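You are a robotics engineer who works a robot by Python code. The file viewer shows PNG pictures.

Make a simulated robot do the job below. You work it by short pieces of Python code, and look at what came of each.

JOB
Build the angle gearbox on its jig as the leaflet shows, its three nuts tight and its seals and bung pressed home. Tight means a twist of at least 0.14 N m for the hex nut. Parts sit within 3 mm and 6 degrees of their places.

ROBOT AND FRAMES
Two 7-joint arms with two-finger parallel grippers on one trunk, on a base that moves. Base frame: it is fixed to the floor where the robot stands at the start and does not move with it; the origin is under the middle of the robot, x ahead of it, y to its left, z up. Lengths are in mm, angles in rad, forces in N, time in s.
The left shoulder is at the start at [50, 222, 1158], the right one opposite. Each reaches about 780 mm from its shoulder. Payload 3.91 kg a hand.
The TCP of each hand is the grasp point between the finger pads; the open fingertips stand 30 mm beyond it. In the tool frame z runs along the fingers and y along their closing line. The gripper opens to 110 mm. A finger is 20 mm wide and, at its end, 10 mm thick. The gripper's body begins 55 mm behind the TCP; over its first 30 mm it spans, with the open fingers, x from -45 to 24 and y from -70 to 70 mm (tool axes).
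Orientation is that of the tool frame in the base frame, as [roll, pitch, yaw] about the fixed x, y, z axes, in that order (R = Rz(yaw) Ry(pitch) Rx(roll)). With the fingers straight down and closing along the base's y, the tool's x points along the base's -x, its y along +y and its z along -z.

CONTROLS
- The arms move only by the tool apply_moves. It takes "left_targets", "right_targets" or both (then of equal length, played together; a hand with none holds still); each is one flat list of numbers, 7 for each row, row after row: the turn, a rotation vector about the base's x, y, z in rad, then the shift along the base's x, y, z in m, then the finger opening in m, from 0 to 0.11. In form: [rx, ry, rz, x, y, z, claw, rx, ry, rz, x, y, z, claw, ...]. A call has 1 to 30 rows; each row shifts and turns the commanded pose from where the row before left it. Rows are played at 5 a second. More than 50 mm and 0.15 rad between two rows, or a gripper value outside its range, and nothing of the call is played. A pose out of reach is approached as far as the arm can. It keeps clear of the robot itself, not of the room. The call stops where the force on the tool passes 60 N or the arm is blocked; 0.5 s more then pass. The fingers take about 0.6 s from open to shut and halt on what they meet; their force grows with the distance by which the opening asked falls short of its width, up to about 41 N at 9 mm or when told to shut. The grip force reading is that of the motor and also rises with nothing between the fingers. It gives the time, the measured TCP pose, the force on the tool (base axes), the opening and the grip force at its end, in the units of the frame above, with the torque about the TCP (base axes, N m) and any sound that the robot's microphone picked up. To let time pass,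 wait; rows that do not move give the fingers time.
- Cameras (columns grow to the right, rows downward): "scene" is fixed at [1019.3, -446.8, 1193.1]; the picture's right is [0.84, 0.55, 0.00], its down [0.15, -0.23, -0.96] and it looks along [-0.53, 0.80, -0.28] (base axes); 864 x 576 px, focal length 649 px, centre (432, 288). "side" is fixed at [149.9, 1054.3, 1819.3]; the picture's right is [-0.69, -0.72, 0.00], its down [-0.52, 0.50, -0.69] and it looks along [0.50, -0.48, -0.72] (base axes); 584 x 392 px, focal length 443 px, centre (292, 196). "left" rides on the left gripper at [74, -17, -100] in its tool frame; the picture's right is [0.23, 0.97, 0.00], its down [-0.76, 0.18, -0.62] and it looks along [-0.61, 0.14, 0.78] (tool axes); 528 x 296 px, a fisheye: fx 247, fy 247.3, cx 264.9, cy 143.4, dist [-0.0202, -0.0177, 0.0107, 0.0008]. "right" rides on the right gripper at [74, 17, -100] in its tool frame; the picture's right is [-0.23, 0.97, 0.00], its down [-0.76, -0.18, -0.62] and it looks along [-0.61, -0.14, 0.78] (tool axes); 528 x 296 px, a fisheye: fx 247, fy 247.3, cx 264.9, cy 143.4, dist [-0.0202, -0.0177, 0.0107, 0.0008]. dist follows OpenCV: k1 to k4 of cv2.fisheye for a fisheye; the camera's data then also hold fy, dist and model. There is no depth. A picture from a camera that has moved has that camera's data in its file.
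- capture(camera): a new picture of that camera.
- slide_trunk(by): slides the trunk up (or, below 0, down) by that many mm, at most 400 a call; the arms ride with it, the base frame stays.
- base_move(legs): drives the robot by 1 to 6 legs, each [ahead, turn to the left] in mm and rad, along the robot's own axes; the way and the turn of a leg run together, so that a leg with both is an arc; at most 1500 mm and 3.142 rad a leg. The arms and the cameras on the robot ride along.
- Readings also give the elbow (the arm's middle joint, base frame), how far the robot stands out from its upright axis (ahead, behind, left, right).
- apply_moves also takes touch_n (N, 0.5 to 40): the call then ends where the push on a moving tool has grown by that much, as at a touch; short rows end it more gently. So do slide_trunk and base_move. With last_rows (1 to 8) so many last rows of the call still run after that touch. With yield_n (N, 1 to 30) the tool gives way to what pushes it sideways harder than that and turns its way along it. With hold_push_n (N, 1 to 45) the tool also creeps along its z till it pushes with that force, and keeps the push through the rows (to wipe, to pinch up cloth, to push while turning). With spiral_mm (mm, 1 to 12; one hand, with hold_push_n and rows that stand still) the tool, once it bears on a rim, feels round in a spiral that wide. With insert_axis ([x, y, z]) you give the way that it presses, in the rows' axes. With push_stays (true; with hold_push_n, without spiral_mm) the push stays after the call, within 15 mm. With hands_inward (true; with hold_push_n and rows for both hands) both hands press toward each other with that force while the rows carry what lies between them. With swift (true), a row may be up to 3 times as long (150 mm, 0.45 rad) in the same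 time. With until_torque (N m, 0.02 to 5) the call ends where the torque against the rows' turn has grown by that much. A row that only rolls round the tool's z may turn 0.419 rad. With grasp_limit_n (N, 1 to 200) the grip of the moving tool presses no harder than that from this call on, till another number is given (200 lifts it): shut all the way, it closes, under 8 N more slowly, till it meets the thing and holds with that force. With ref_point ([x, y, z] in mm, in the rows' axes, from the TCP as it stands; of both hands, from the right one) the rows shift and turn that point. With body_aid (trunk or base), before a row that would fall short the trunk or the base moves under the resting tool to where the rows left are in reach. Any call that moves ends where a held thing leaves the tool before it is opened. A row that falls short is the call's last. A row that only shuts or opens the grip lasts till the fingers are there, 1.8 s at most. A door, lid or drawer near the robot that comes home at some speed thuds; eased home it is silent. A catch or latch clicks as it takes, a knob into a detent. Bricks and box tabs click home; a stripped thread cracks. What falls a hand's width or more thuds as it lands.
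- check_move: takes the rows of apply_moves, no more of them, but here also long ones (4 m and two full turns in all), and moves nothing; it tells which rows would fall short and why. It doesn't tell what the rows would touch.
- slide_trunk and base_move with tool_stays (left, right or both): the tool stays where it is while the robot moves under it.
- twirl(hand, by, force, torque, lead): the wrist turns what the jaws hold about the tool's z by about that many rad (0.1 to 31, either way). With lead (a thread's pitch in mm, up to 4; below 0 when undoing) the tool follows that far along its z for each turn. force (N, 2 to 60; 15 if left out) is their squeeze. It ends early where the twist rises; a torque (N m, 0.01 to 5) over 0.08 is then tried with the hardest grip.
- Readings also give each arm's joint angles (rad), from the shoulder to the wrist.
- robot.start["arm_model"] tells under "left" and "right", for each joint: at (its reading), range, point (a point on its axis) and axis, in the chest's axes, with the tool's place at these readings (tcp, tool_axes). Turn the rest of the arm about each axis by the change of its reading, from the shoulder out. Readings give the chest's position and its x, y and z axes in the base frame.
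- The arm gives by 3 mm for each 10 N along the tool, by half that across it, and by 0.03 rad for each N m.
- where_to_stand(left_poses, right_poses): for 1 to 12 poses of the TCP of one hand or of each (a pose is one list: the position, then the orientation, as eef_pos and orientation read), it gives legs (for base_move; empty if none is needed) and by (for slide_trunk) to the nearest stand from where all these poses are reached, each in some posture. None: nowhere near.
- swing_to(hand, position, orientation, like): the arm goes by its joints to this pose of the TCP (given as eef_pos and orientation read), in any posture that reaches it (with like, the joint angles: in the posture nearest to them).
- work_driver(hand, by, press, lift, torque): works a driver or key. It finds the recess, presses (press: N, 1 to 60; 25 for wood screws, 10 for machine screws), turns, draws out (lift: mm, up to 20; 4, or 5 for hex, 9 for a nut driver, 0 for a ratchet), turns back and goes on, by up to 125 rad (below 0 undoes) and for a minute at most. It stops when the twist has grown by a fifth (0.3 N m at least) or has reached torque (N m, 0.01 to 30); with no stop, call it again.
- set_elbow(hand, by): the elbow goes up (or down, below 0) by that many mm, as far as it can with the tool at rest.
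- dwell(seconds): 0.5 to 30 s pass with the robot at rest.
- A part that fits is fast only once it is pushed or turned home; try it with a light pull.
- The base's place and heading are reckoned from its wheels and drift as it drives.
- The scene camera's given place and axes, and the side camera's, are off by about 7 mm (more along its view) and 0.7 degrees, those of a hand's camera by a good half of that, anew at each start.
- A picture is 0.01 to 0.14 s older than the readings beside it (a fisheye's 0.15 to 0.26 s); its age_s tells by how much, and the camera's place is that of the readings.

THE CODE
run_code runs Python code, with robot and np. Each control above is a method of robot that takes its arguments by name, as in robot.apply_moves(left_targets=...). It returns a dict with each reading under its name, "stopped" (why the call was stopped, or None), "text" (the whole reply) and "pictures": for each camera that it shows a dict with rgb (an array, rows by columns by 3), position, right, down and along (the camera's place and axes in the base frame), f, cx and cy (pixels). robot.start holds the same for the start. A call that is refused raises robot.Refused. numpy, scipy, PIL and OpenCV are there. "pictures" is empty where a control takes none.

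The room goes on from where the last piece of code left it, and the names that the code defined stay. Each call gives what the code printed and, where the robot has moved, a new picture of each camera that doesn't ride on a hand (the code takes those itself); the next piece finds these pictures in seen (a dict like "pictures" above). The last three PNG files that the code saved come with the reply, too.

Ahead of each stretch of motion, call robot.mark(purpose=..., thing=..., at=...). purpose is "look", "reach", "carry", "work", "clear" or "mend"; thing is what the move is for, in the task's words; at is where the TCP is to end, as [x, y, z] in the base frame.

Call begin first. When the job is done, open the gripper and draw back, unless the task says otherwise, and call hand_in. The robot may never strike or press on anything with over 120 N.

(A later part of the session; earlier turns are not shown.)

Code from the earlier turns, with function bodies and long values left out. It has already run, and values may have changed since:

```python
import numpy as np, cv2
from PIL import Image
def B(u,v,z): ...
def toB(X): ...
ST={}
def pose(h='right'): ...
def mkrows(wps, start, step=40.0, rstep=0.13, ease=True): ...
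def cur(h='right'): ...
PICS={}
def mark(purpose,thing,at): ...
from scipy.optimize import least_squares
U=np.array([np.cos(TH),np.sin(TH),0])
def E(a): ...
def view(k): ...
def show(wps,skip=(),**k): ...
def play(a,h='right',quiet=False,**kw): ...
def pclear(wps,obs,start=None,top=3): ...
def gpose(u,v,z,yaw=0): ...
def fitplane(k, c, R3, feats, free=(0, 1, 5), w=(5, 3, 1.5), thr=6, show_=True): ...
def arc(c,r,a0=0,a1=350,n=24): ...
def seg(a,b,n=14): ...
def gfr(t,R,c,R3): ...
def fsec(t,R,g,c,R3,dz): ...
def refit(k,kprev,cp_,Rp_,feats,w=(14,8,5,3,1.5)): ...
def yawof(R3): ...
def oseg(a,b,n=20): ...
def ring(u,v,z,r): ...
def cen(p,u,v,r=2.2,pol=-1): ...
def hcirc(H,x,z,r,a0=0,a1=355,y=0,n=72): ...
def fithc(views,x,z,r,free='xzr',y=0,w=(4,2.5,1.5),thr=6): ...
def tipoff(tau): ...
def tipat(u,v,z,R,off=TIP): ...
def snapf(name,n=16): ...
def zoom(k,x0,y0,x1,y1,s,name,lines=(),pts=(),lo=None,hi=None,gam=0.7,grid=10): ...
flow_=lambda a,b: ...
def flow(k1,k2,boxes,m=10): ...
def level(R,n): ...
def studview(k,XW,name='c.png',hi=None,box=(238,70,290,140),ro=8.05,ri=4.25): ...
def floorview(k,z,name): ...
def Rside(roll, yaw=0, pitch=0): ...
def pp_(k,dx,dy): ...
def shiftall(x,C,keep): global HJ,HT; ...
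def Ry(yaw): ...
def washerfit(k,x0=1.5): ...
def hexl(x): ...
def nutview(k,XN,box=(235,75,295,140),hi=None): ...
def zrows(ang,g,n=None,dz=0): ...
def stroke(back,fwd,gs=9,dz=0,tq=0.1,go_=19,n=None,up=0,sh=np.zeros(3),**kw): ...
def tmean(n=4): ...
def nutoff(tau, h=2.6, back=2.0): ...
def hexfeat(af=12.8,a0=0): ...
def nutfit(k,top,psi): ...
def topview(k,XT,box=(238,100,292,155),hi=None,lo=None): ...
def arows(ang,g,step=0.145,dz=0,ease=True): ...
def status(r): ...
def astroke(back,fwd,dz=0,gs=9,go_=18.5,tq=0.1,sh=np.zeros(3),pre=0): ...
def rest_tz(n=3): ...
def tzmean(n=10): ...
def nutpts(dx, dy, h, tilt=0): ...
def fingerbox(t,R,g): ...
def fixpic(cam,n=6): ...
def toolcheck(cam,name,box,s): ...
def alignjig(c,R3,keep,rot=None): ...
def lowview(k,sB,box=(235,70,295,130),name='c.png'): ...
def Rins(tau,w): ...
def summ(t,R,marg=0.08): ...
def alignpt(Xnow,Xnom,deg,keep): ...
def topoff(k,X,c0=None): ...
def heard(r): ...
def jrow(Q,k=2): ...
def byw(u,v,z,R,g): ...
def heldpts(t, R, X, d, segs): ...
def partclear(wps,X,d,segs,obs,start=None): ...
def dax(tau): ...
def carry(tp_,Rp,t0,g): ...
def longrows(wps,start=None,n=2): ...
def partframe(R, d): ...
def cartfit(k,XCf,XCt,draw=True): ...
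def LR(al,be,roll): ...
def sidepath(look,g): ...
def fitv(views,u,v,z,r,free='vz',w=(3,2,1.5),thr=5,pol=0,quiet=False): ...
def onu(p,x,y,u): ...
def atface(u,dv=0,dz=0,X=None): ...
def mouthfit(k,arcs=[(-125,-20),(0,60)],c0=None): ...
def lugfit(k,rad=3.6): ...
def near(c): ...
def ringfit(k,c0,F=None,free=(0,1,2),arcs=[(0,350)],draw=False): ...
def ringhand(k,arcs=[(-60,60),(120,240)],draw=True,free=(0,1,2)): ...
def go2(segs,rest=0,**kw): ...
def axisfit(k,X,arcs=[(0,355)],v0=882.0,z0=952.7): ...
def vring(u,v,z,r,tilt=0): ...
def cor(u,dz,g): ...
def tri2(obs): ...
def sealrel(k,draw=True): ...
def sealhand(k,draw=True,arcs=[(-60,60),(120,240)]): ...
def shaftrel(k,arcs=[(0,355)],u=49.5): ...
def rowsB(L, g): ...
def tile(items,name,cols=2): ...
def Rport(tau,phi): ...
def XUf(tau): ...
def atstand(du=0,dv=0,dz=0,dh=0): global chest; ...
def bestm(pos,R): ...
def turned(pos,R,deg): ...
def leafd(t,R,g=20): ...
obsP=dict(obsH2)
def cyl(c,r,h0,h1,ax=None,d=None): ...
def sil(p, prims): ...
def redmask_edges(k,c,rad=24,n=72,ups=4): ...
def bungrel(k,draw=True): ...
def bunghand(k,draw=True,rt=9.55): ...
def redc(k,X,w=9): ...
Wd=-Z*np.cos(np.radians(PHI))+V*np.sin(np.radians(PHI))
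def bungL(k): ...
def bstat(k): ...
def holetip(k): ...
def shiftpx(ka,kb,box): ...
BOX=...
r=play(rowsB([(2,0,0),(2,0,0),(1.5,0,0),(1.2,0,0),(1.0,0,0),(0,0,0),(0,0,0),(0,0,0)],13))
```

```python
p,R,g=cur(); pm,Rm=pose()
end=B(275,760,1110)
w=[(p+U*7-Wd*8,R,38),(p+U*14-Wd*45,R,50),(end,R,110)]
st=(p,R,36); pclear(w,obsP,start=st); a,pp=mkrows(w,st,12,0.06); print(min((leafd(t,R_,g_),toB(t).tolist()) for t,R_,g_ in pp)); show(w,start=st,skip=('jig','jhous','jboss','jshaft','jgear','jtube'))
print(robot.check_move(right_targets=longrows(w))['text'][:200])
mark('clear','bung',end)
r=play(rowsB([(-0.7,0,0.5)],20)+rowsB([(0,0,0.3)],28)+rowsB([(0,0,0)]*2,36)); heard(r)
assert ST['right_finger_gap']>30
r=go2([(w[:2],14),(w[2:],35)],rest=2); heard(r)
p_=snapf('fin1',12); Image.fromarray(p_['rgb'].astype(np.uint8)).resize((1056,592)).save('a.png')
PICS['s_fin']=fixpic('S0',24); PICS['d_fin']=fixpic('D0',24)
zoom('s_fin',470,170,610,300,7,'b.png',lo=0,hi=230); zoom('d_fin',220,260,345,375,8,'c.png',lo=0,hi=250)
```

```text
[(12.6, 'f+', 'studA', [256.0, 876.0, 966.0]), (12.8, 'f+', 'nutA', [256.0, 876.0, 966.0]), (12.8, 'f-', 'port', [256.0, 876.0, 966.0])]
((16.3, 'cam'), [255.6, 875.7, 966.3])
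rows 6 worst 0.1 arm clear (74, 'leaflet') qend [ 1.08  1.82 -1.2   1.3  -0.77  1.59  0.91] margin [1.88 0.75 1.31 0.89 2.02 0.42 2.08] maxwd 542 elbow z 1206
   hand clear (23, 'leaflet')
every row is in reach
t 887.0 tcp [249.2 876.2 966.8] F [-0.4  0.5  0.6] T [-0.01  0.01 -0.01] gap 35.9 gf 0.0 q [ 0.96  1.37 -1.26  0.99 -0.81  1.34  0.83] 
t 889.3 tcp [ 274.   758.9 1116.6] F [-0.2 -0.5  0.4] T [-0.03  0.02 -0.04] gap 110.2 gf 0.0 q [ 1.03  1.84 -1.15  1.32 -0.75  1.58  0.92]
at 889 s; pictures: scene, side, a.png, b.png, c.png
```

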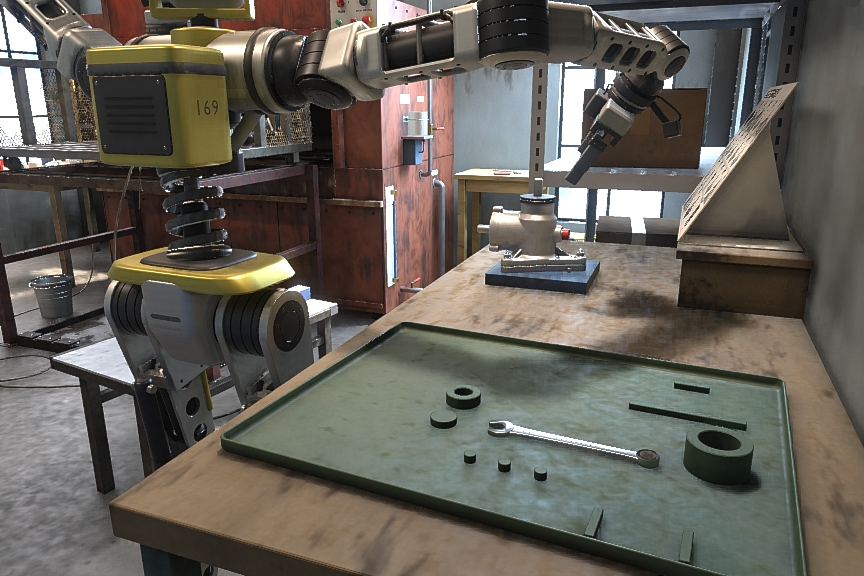

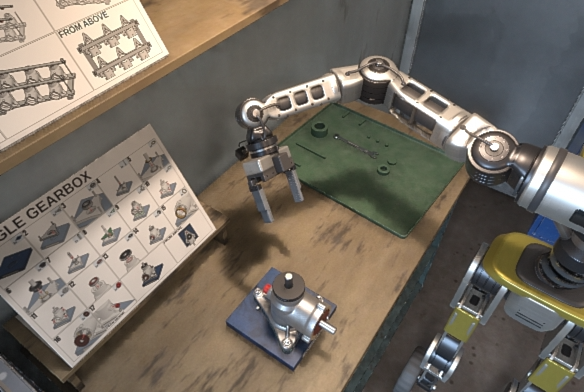

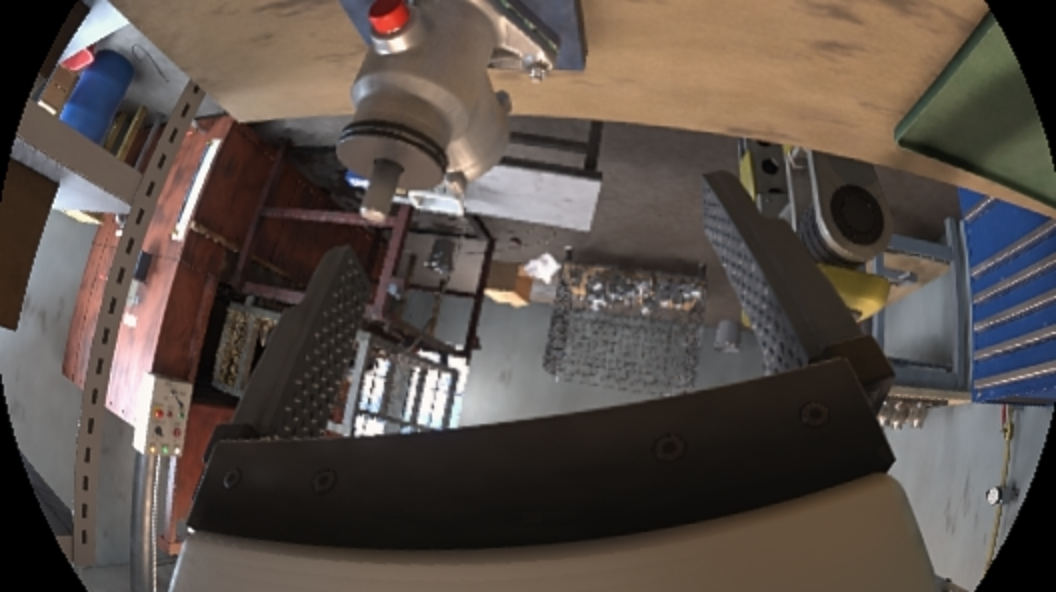

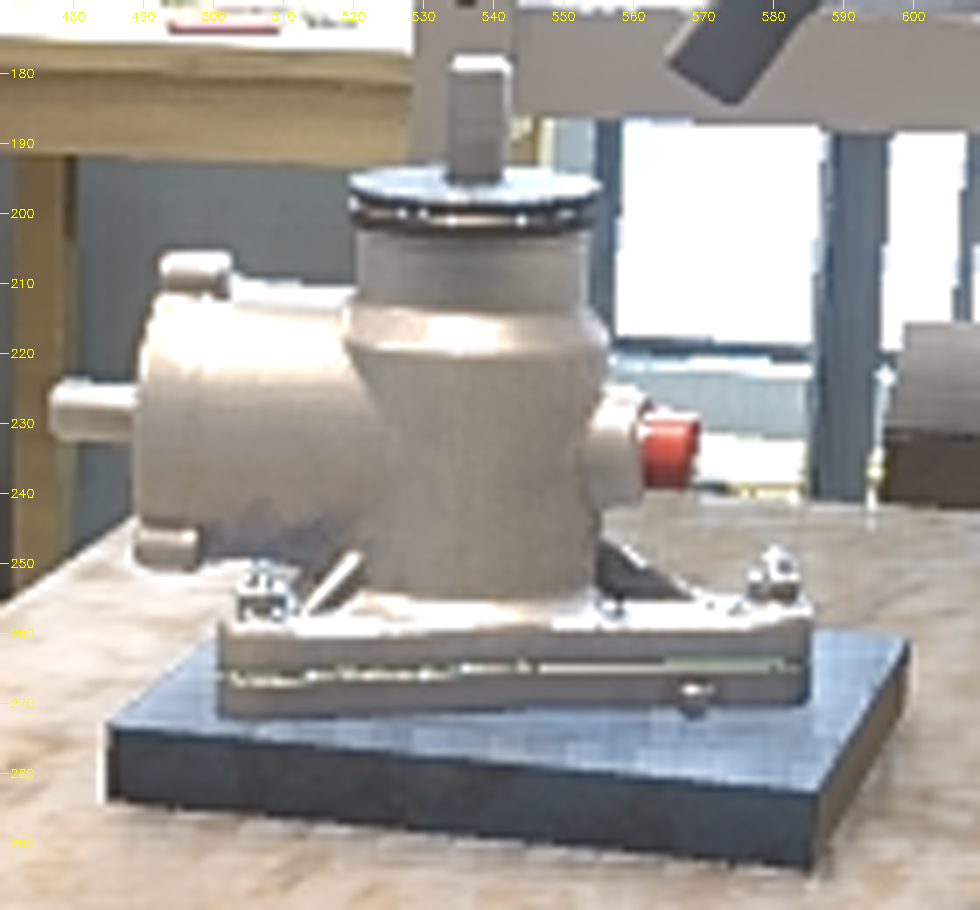

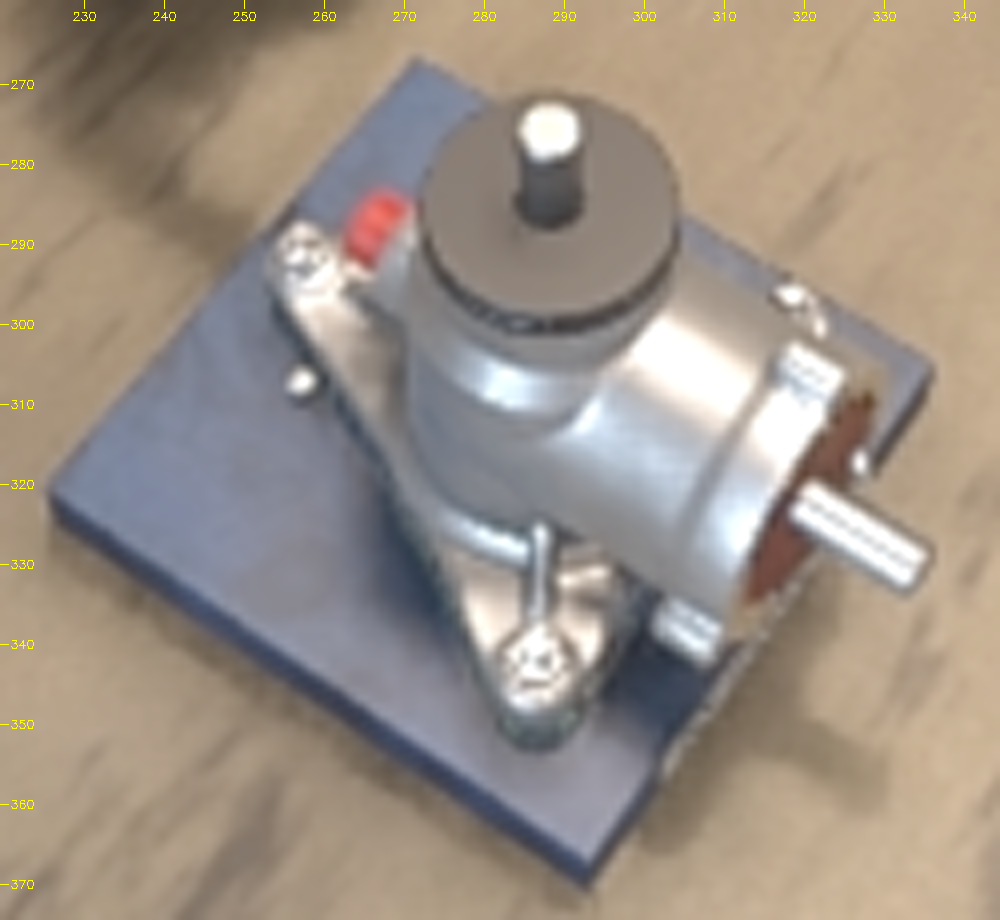

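```python
for ka in('s_h7','s_727','s_89'):
    print(ka,{n:shiftpx(ka,'s_fin',b).tolist() for n,b in {'mouth':(486,236,506,254),'plate front':(498,258,512,275),'jig':(482,268,500,288),'jig right':(580,276,602,296),'box':(600,212,680,246)}.items()})
print('side',{n:shiftpx('d_h7','d_fin',b).tolist() for n,b in {'lug':(298,330,312,346),'jig':(222,312,238,330),'pin':(252,302,263,313)}.items()})
s0=robot.start['pictures']['scene']['rgb']; d0=robot.start['pictures']['side']['rgb']
Image.fromarray(np.vstack([s0,view('s_fin')['rgb'].astype(np.uint8)])).save('a.png')
Image.fromarray(np.vstack([d0,view('d_fin')['rgb'].astype(np.uint8)])).resize((876,1176)).save('b.png')
zoom('fin1',160,0,290,115,7,'c.png',lo=0,hi=230)
```

```text
s_h7 {'mouth': [-0.01, 0.0], 'plate front': [-0.04, 0.07], 'jig': [0.01, -0.05], 'jig right': [0.0, -0.24], 'box': [-0.01, -0.0]}
s_727 {'mouth': [0.12, 0.1], 'plate front': [-0.02, -0.66], 'jig': [-0.03, -0.24], 'jig right': [0.0, -0.02], 'box': [-0.01, -0.01]}
s_89 {'mouth': [-0.07, -0.01], 'plate front': [-0.01, 0.02], 'jig': [-0.0, -0.02], 'jig right': [-0.0, 0.06], 'box': [-0.0, -0.0]}
side {'lug': [-0.01, 0.36], 'jig': [-0.09, -0.12], 'pin': [0.01, -0.03]}
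at 889 s; pictures: a.png, b.png, c.png
```

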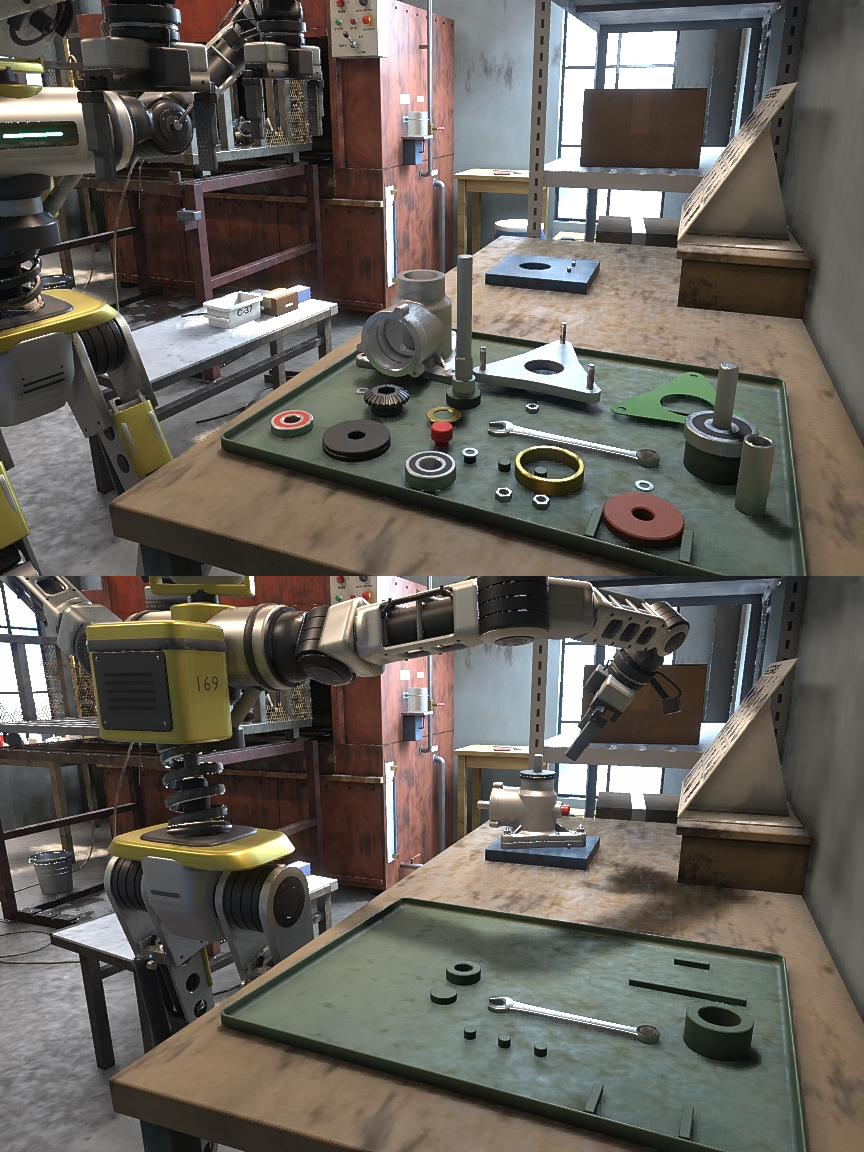

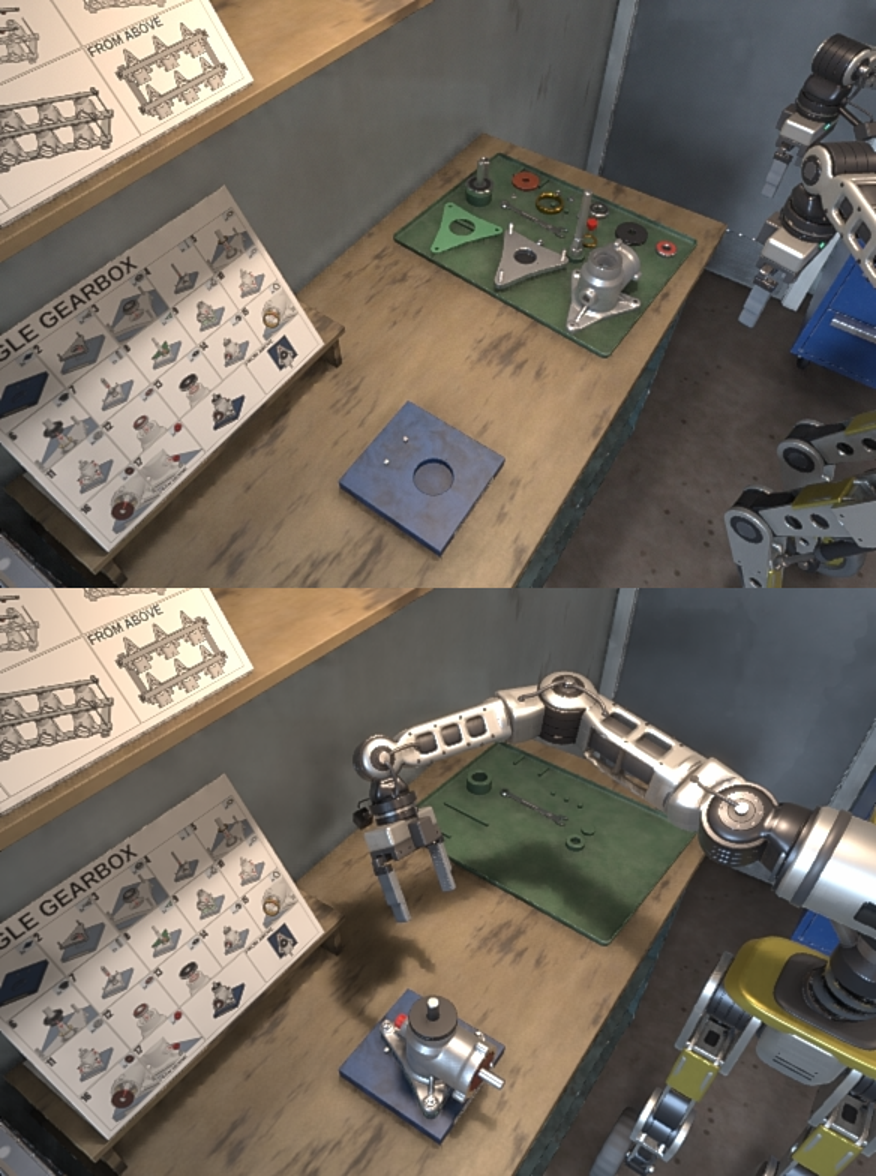

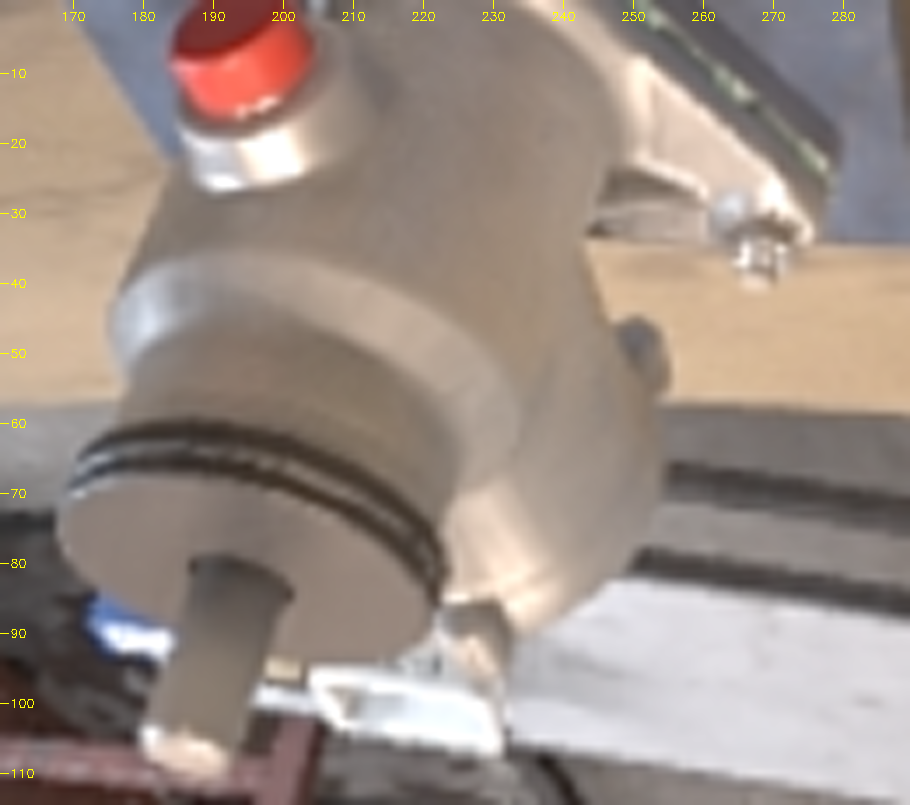

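Request:
hand_in()

```text
Handed in.
```

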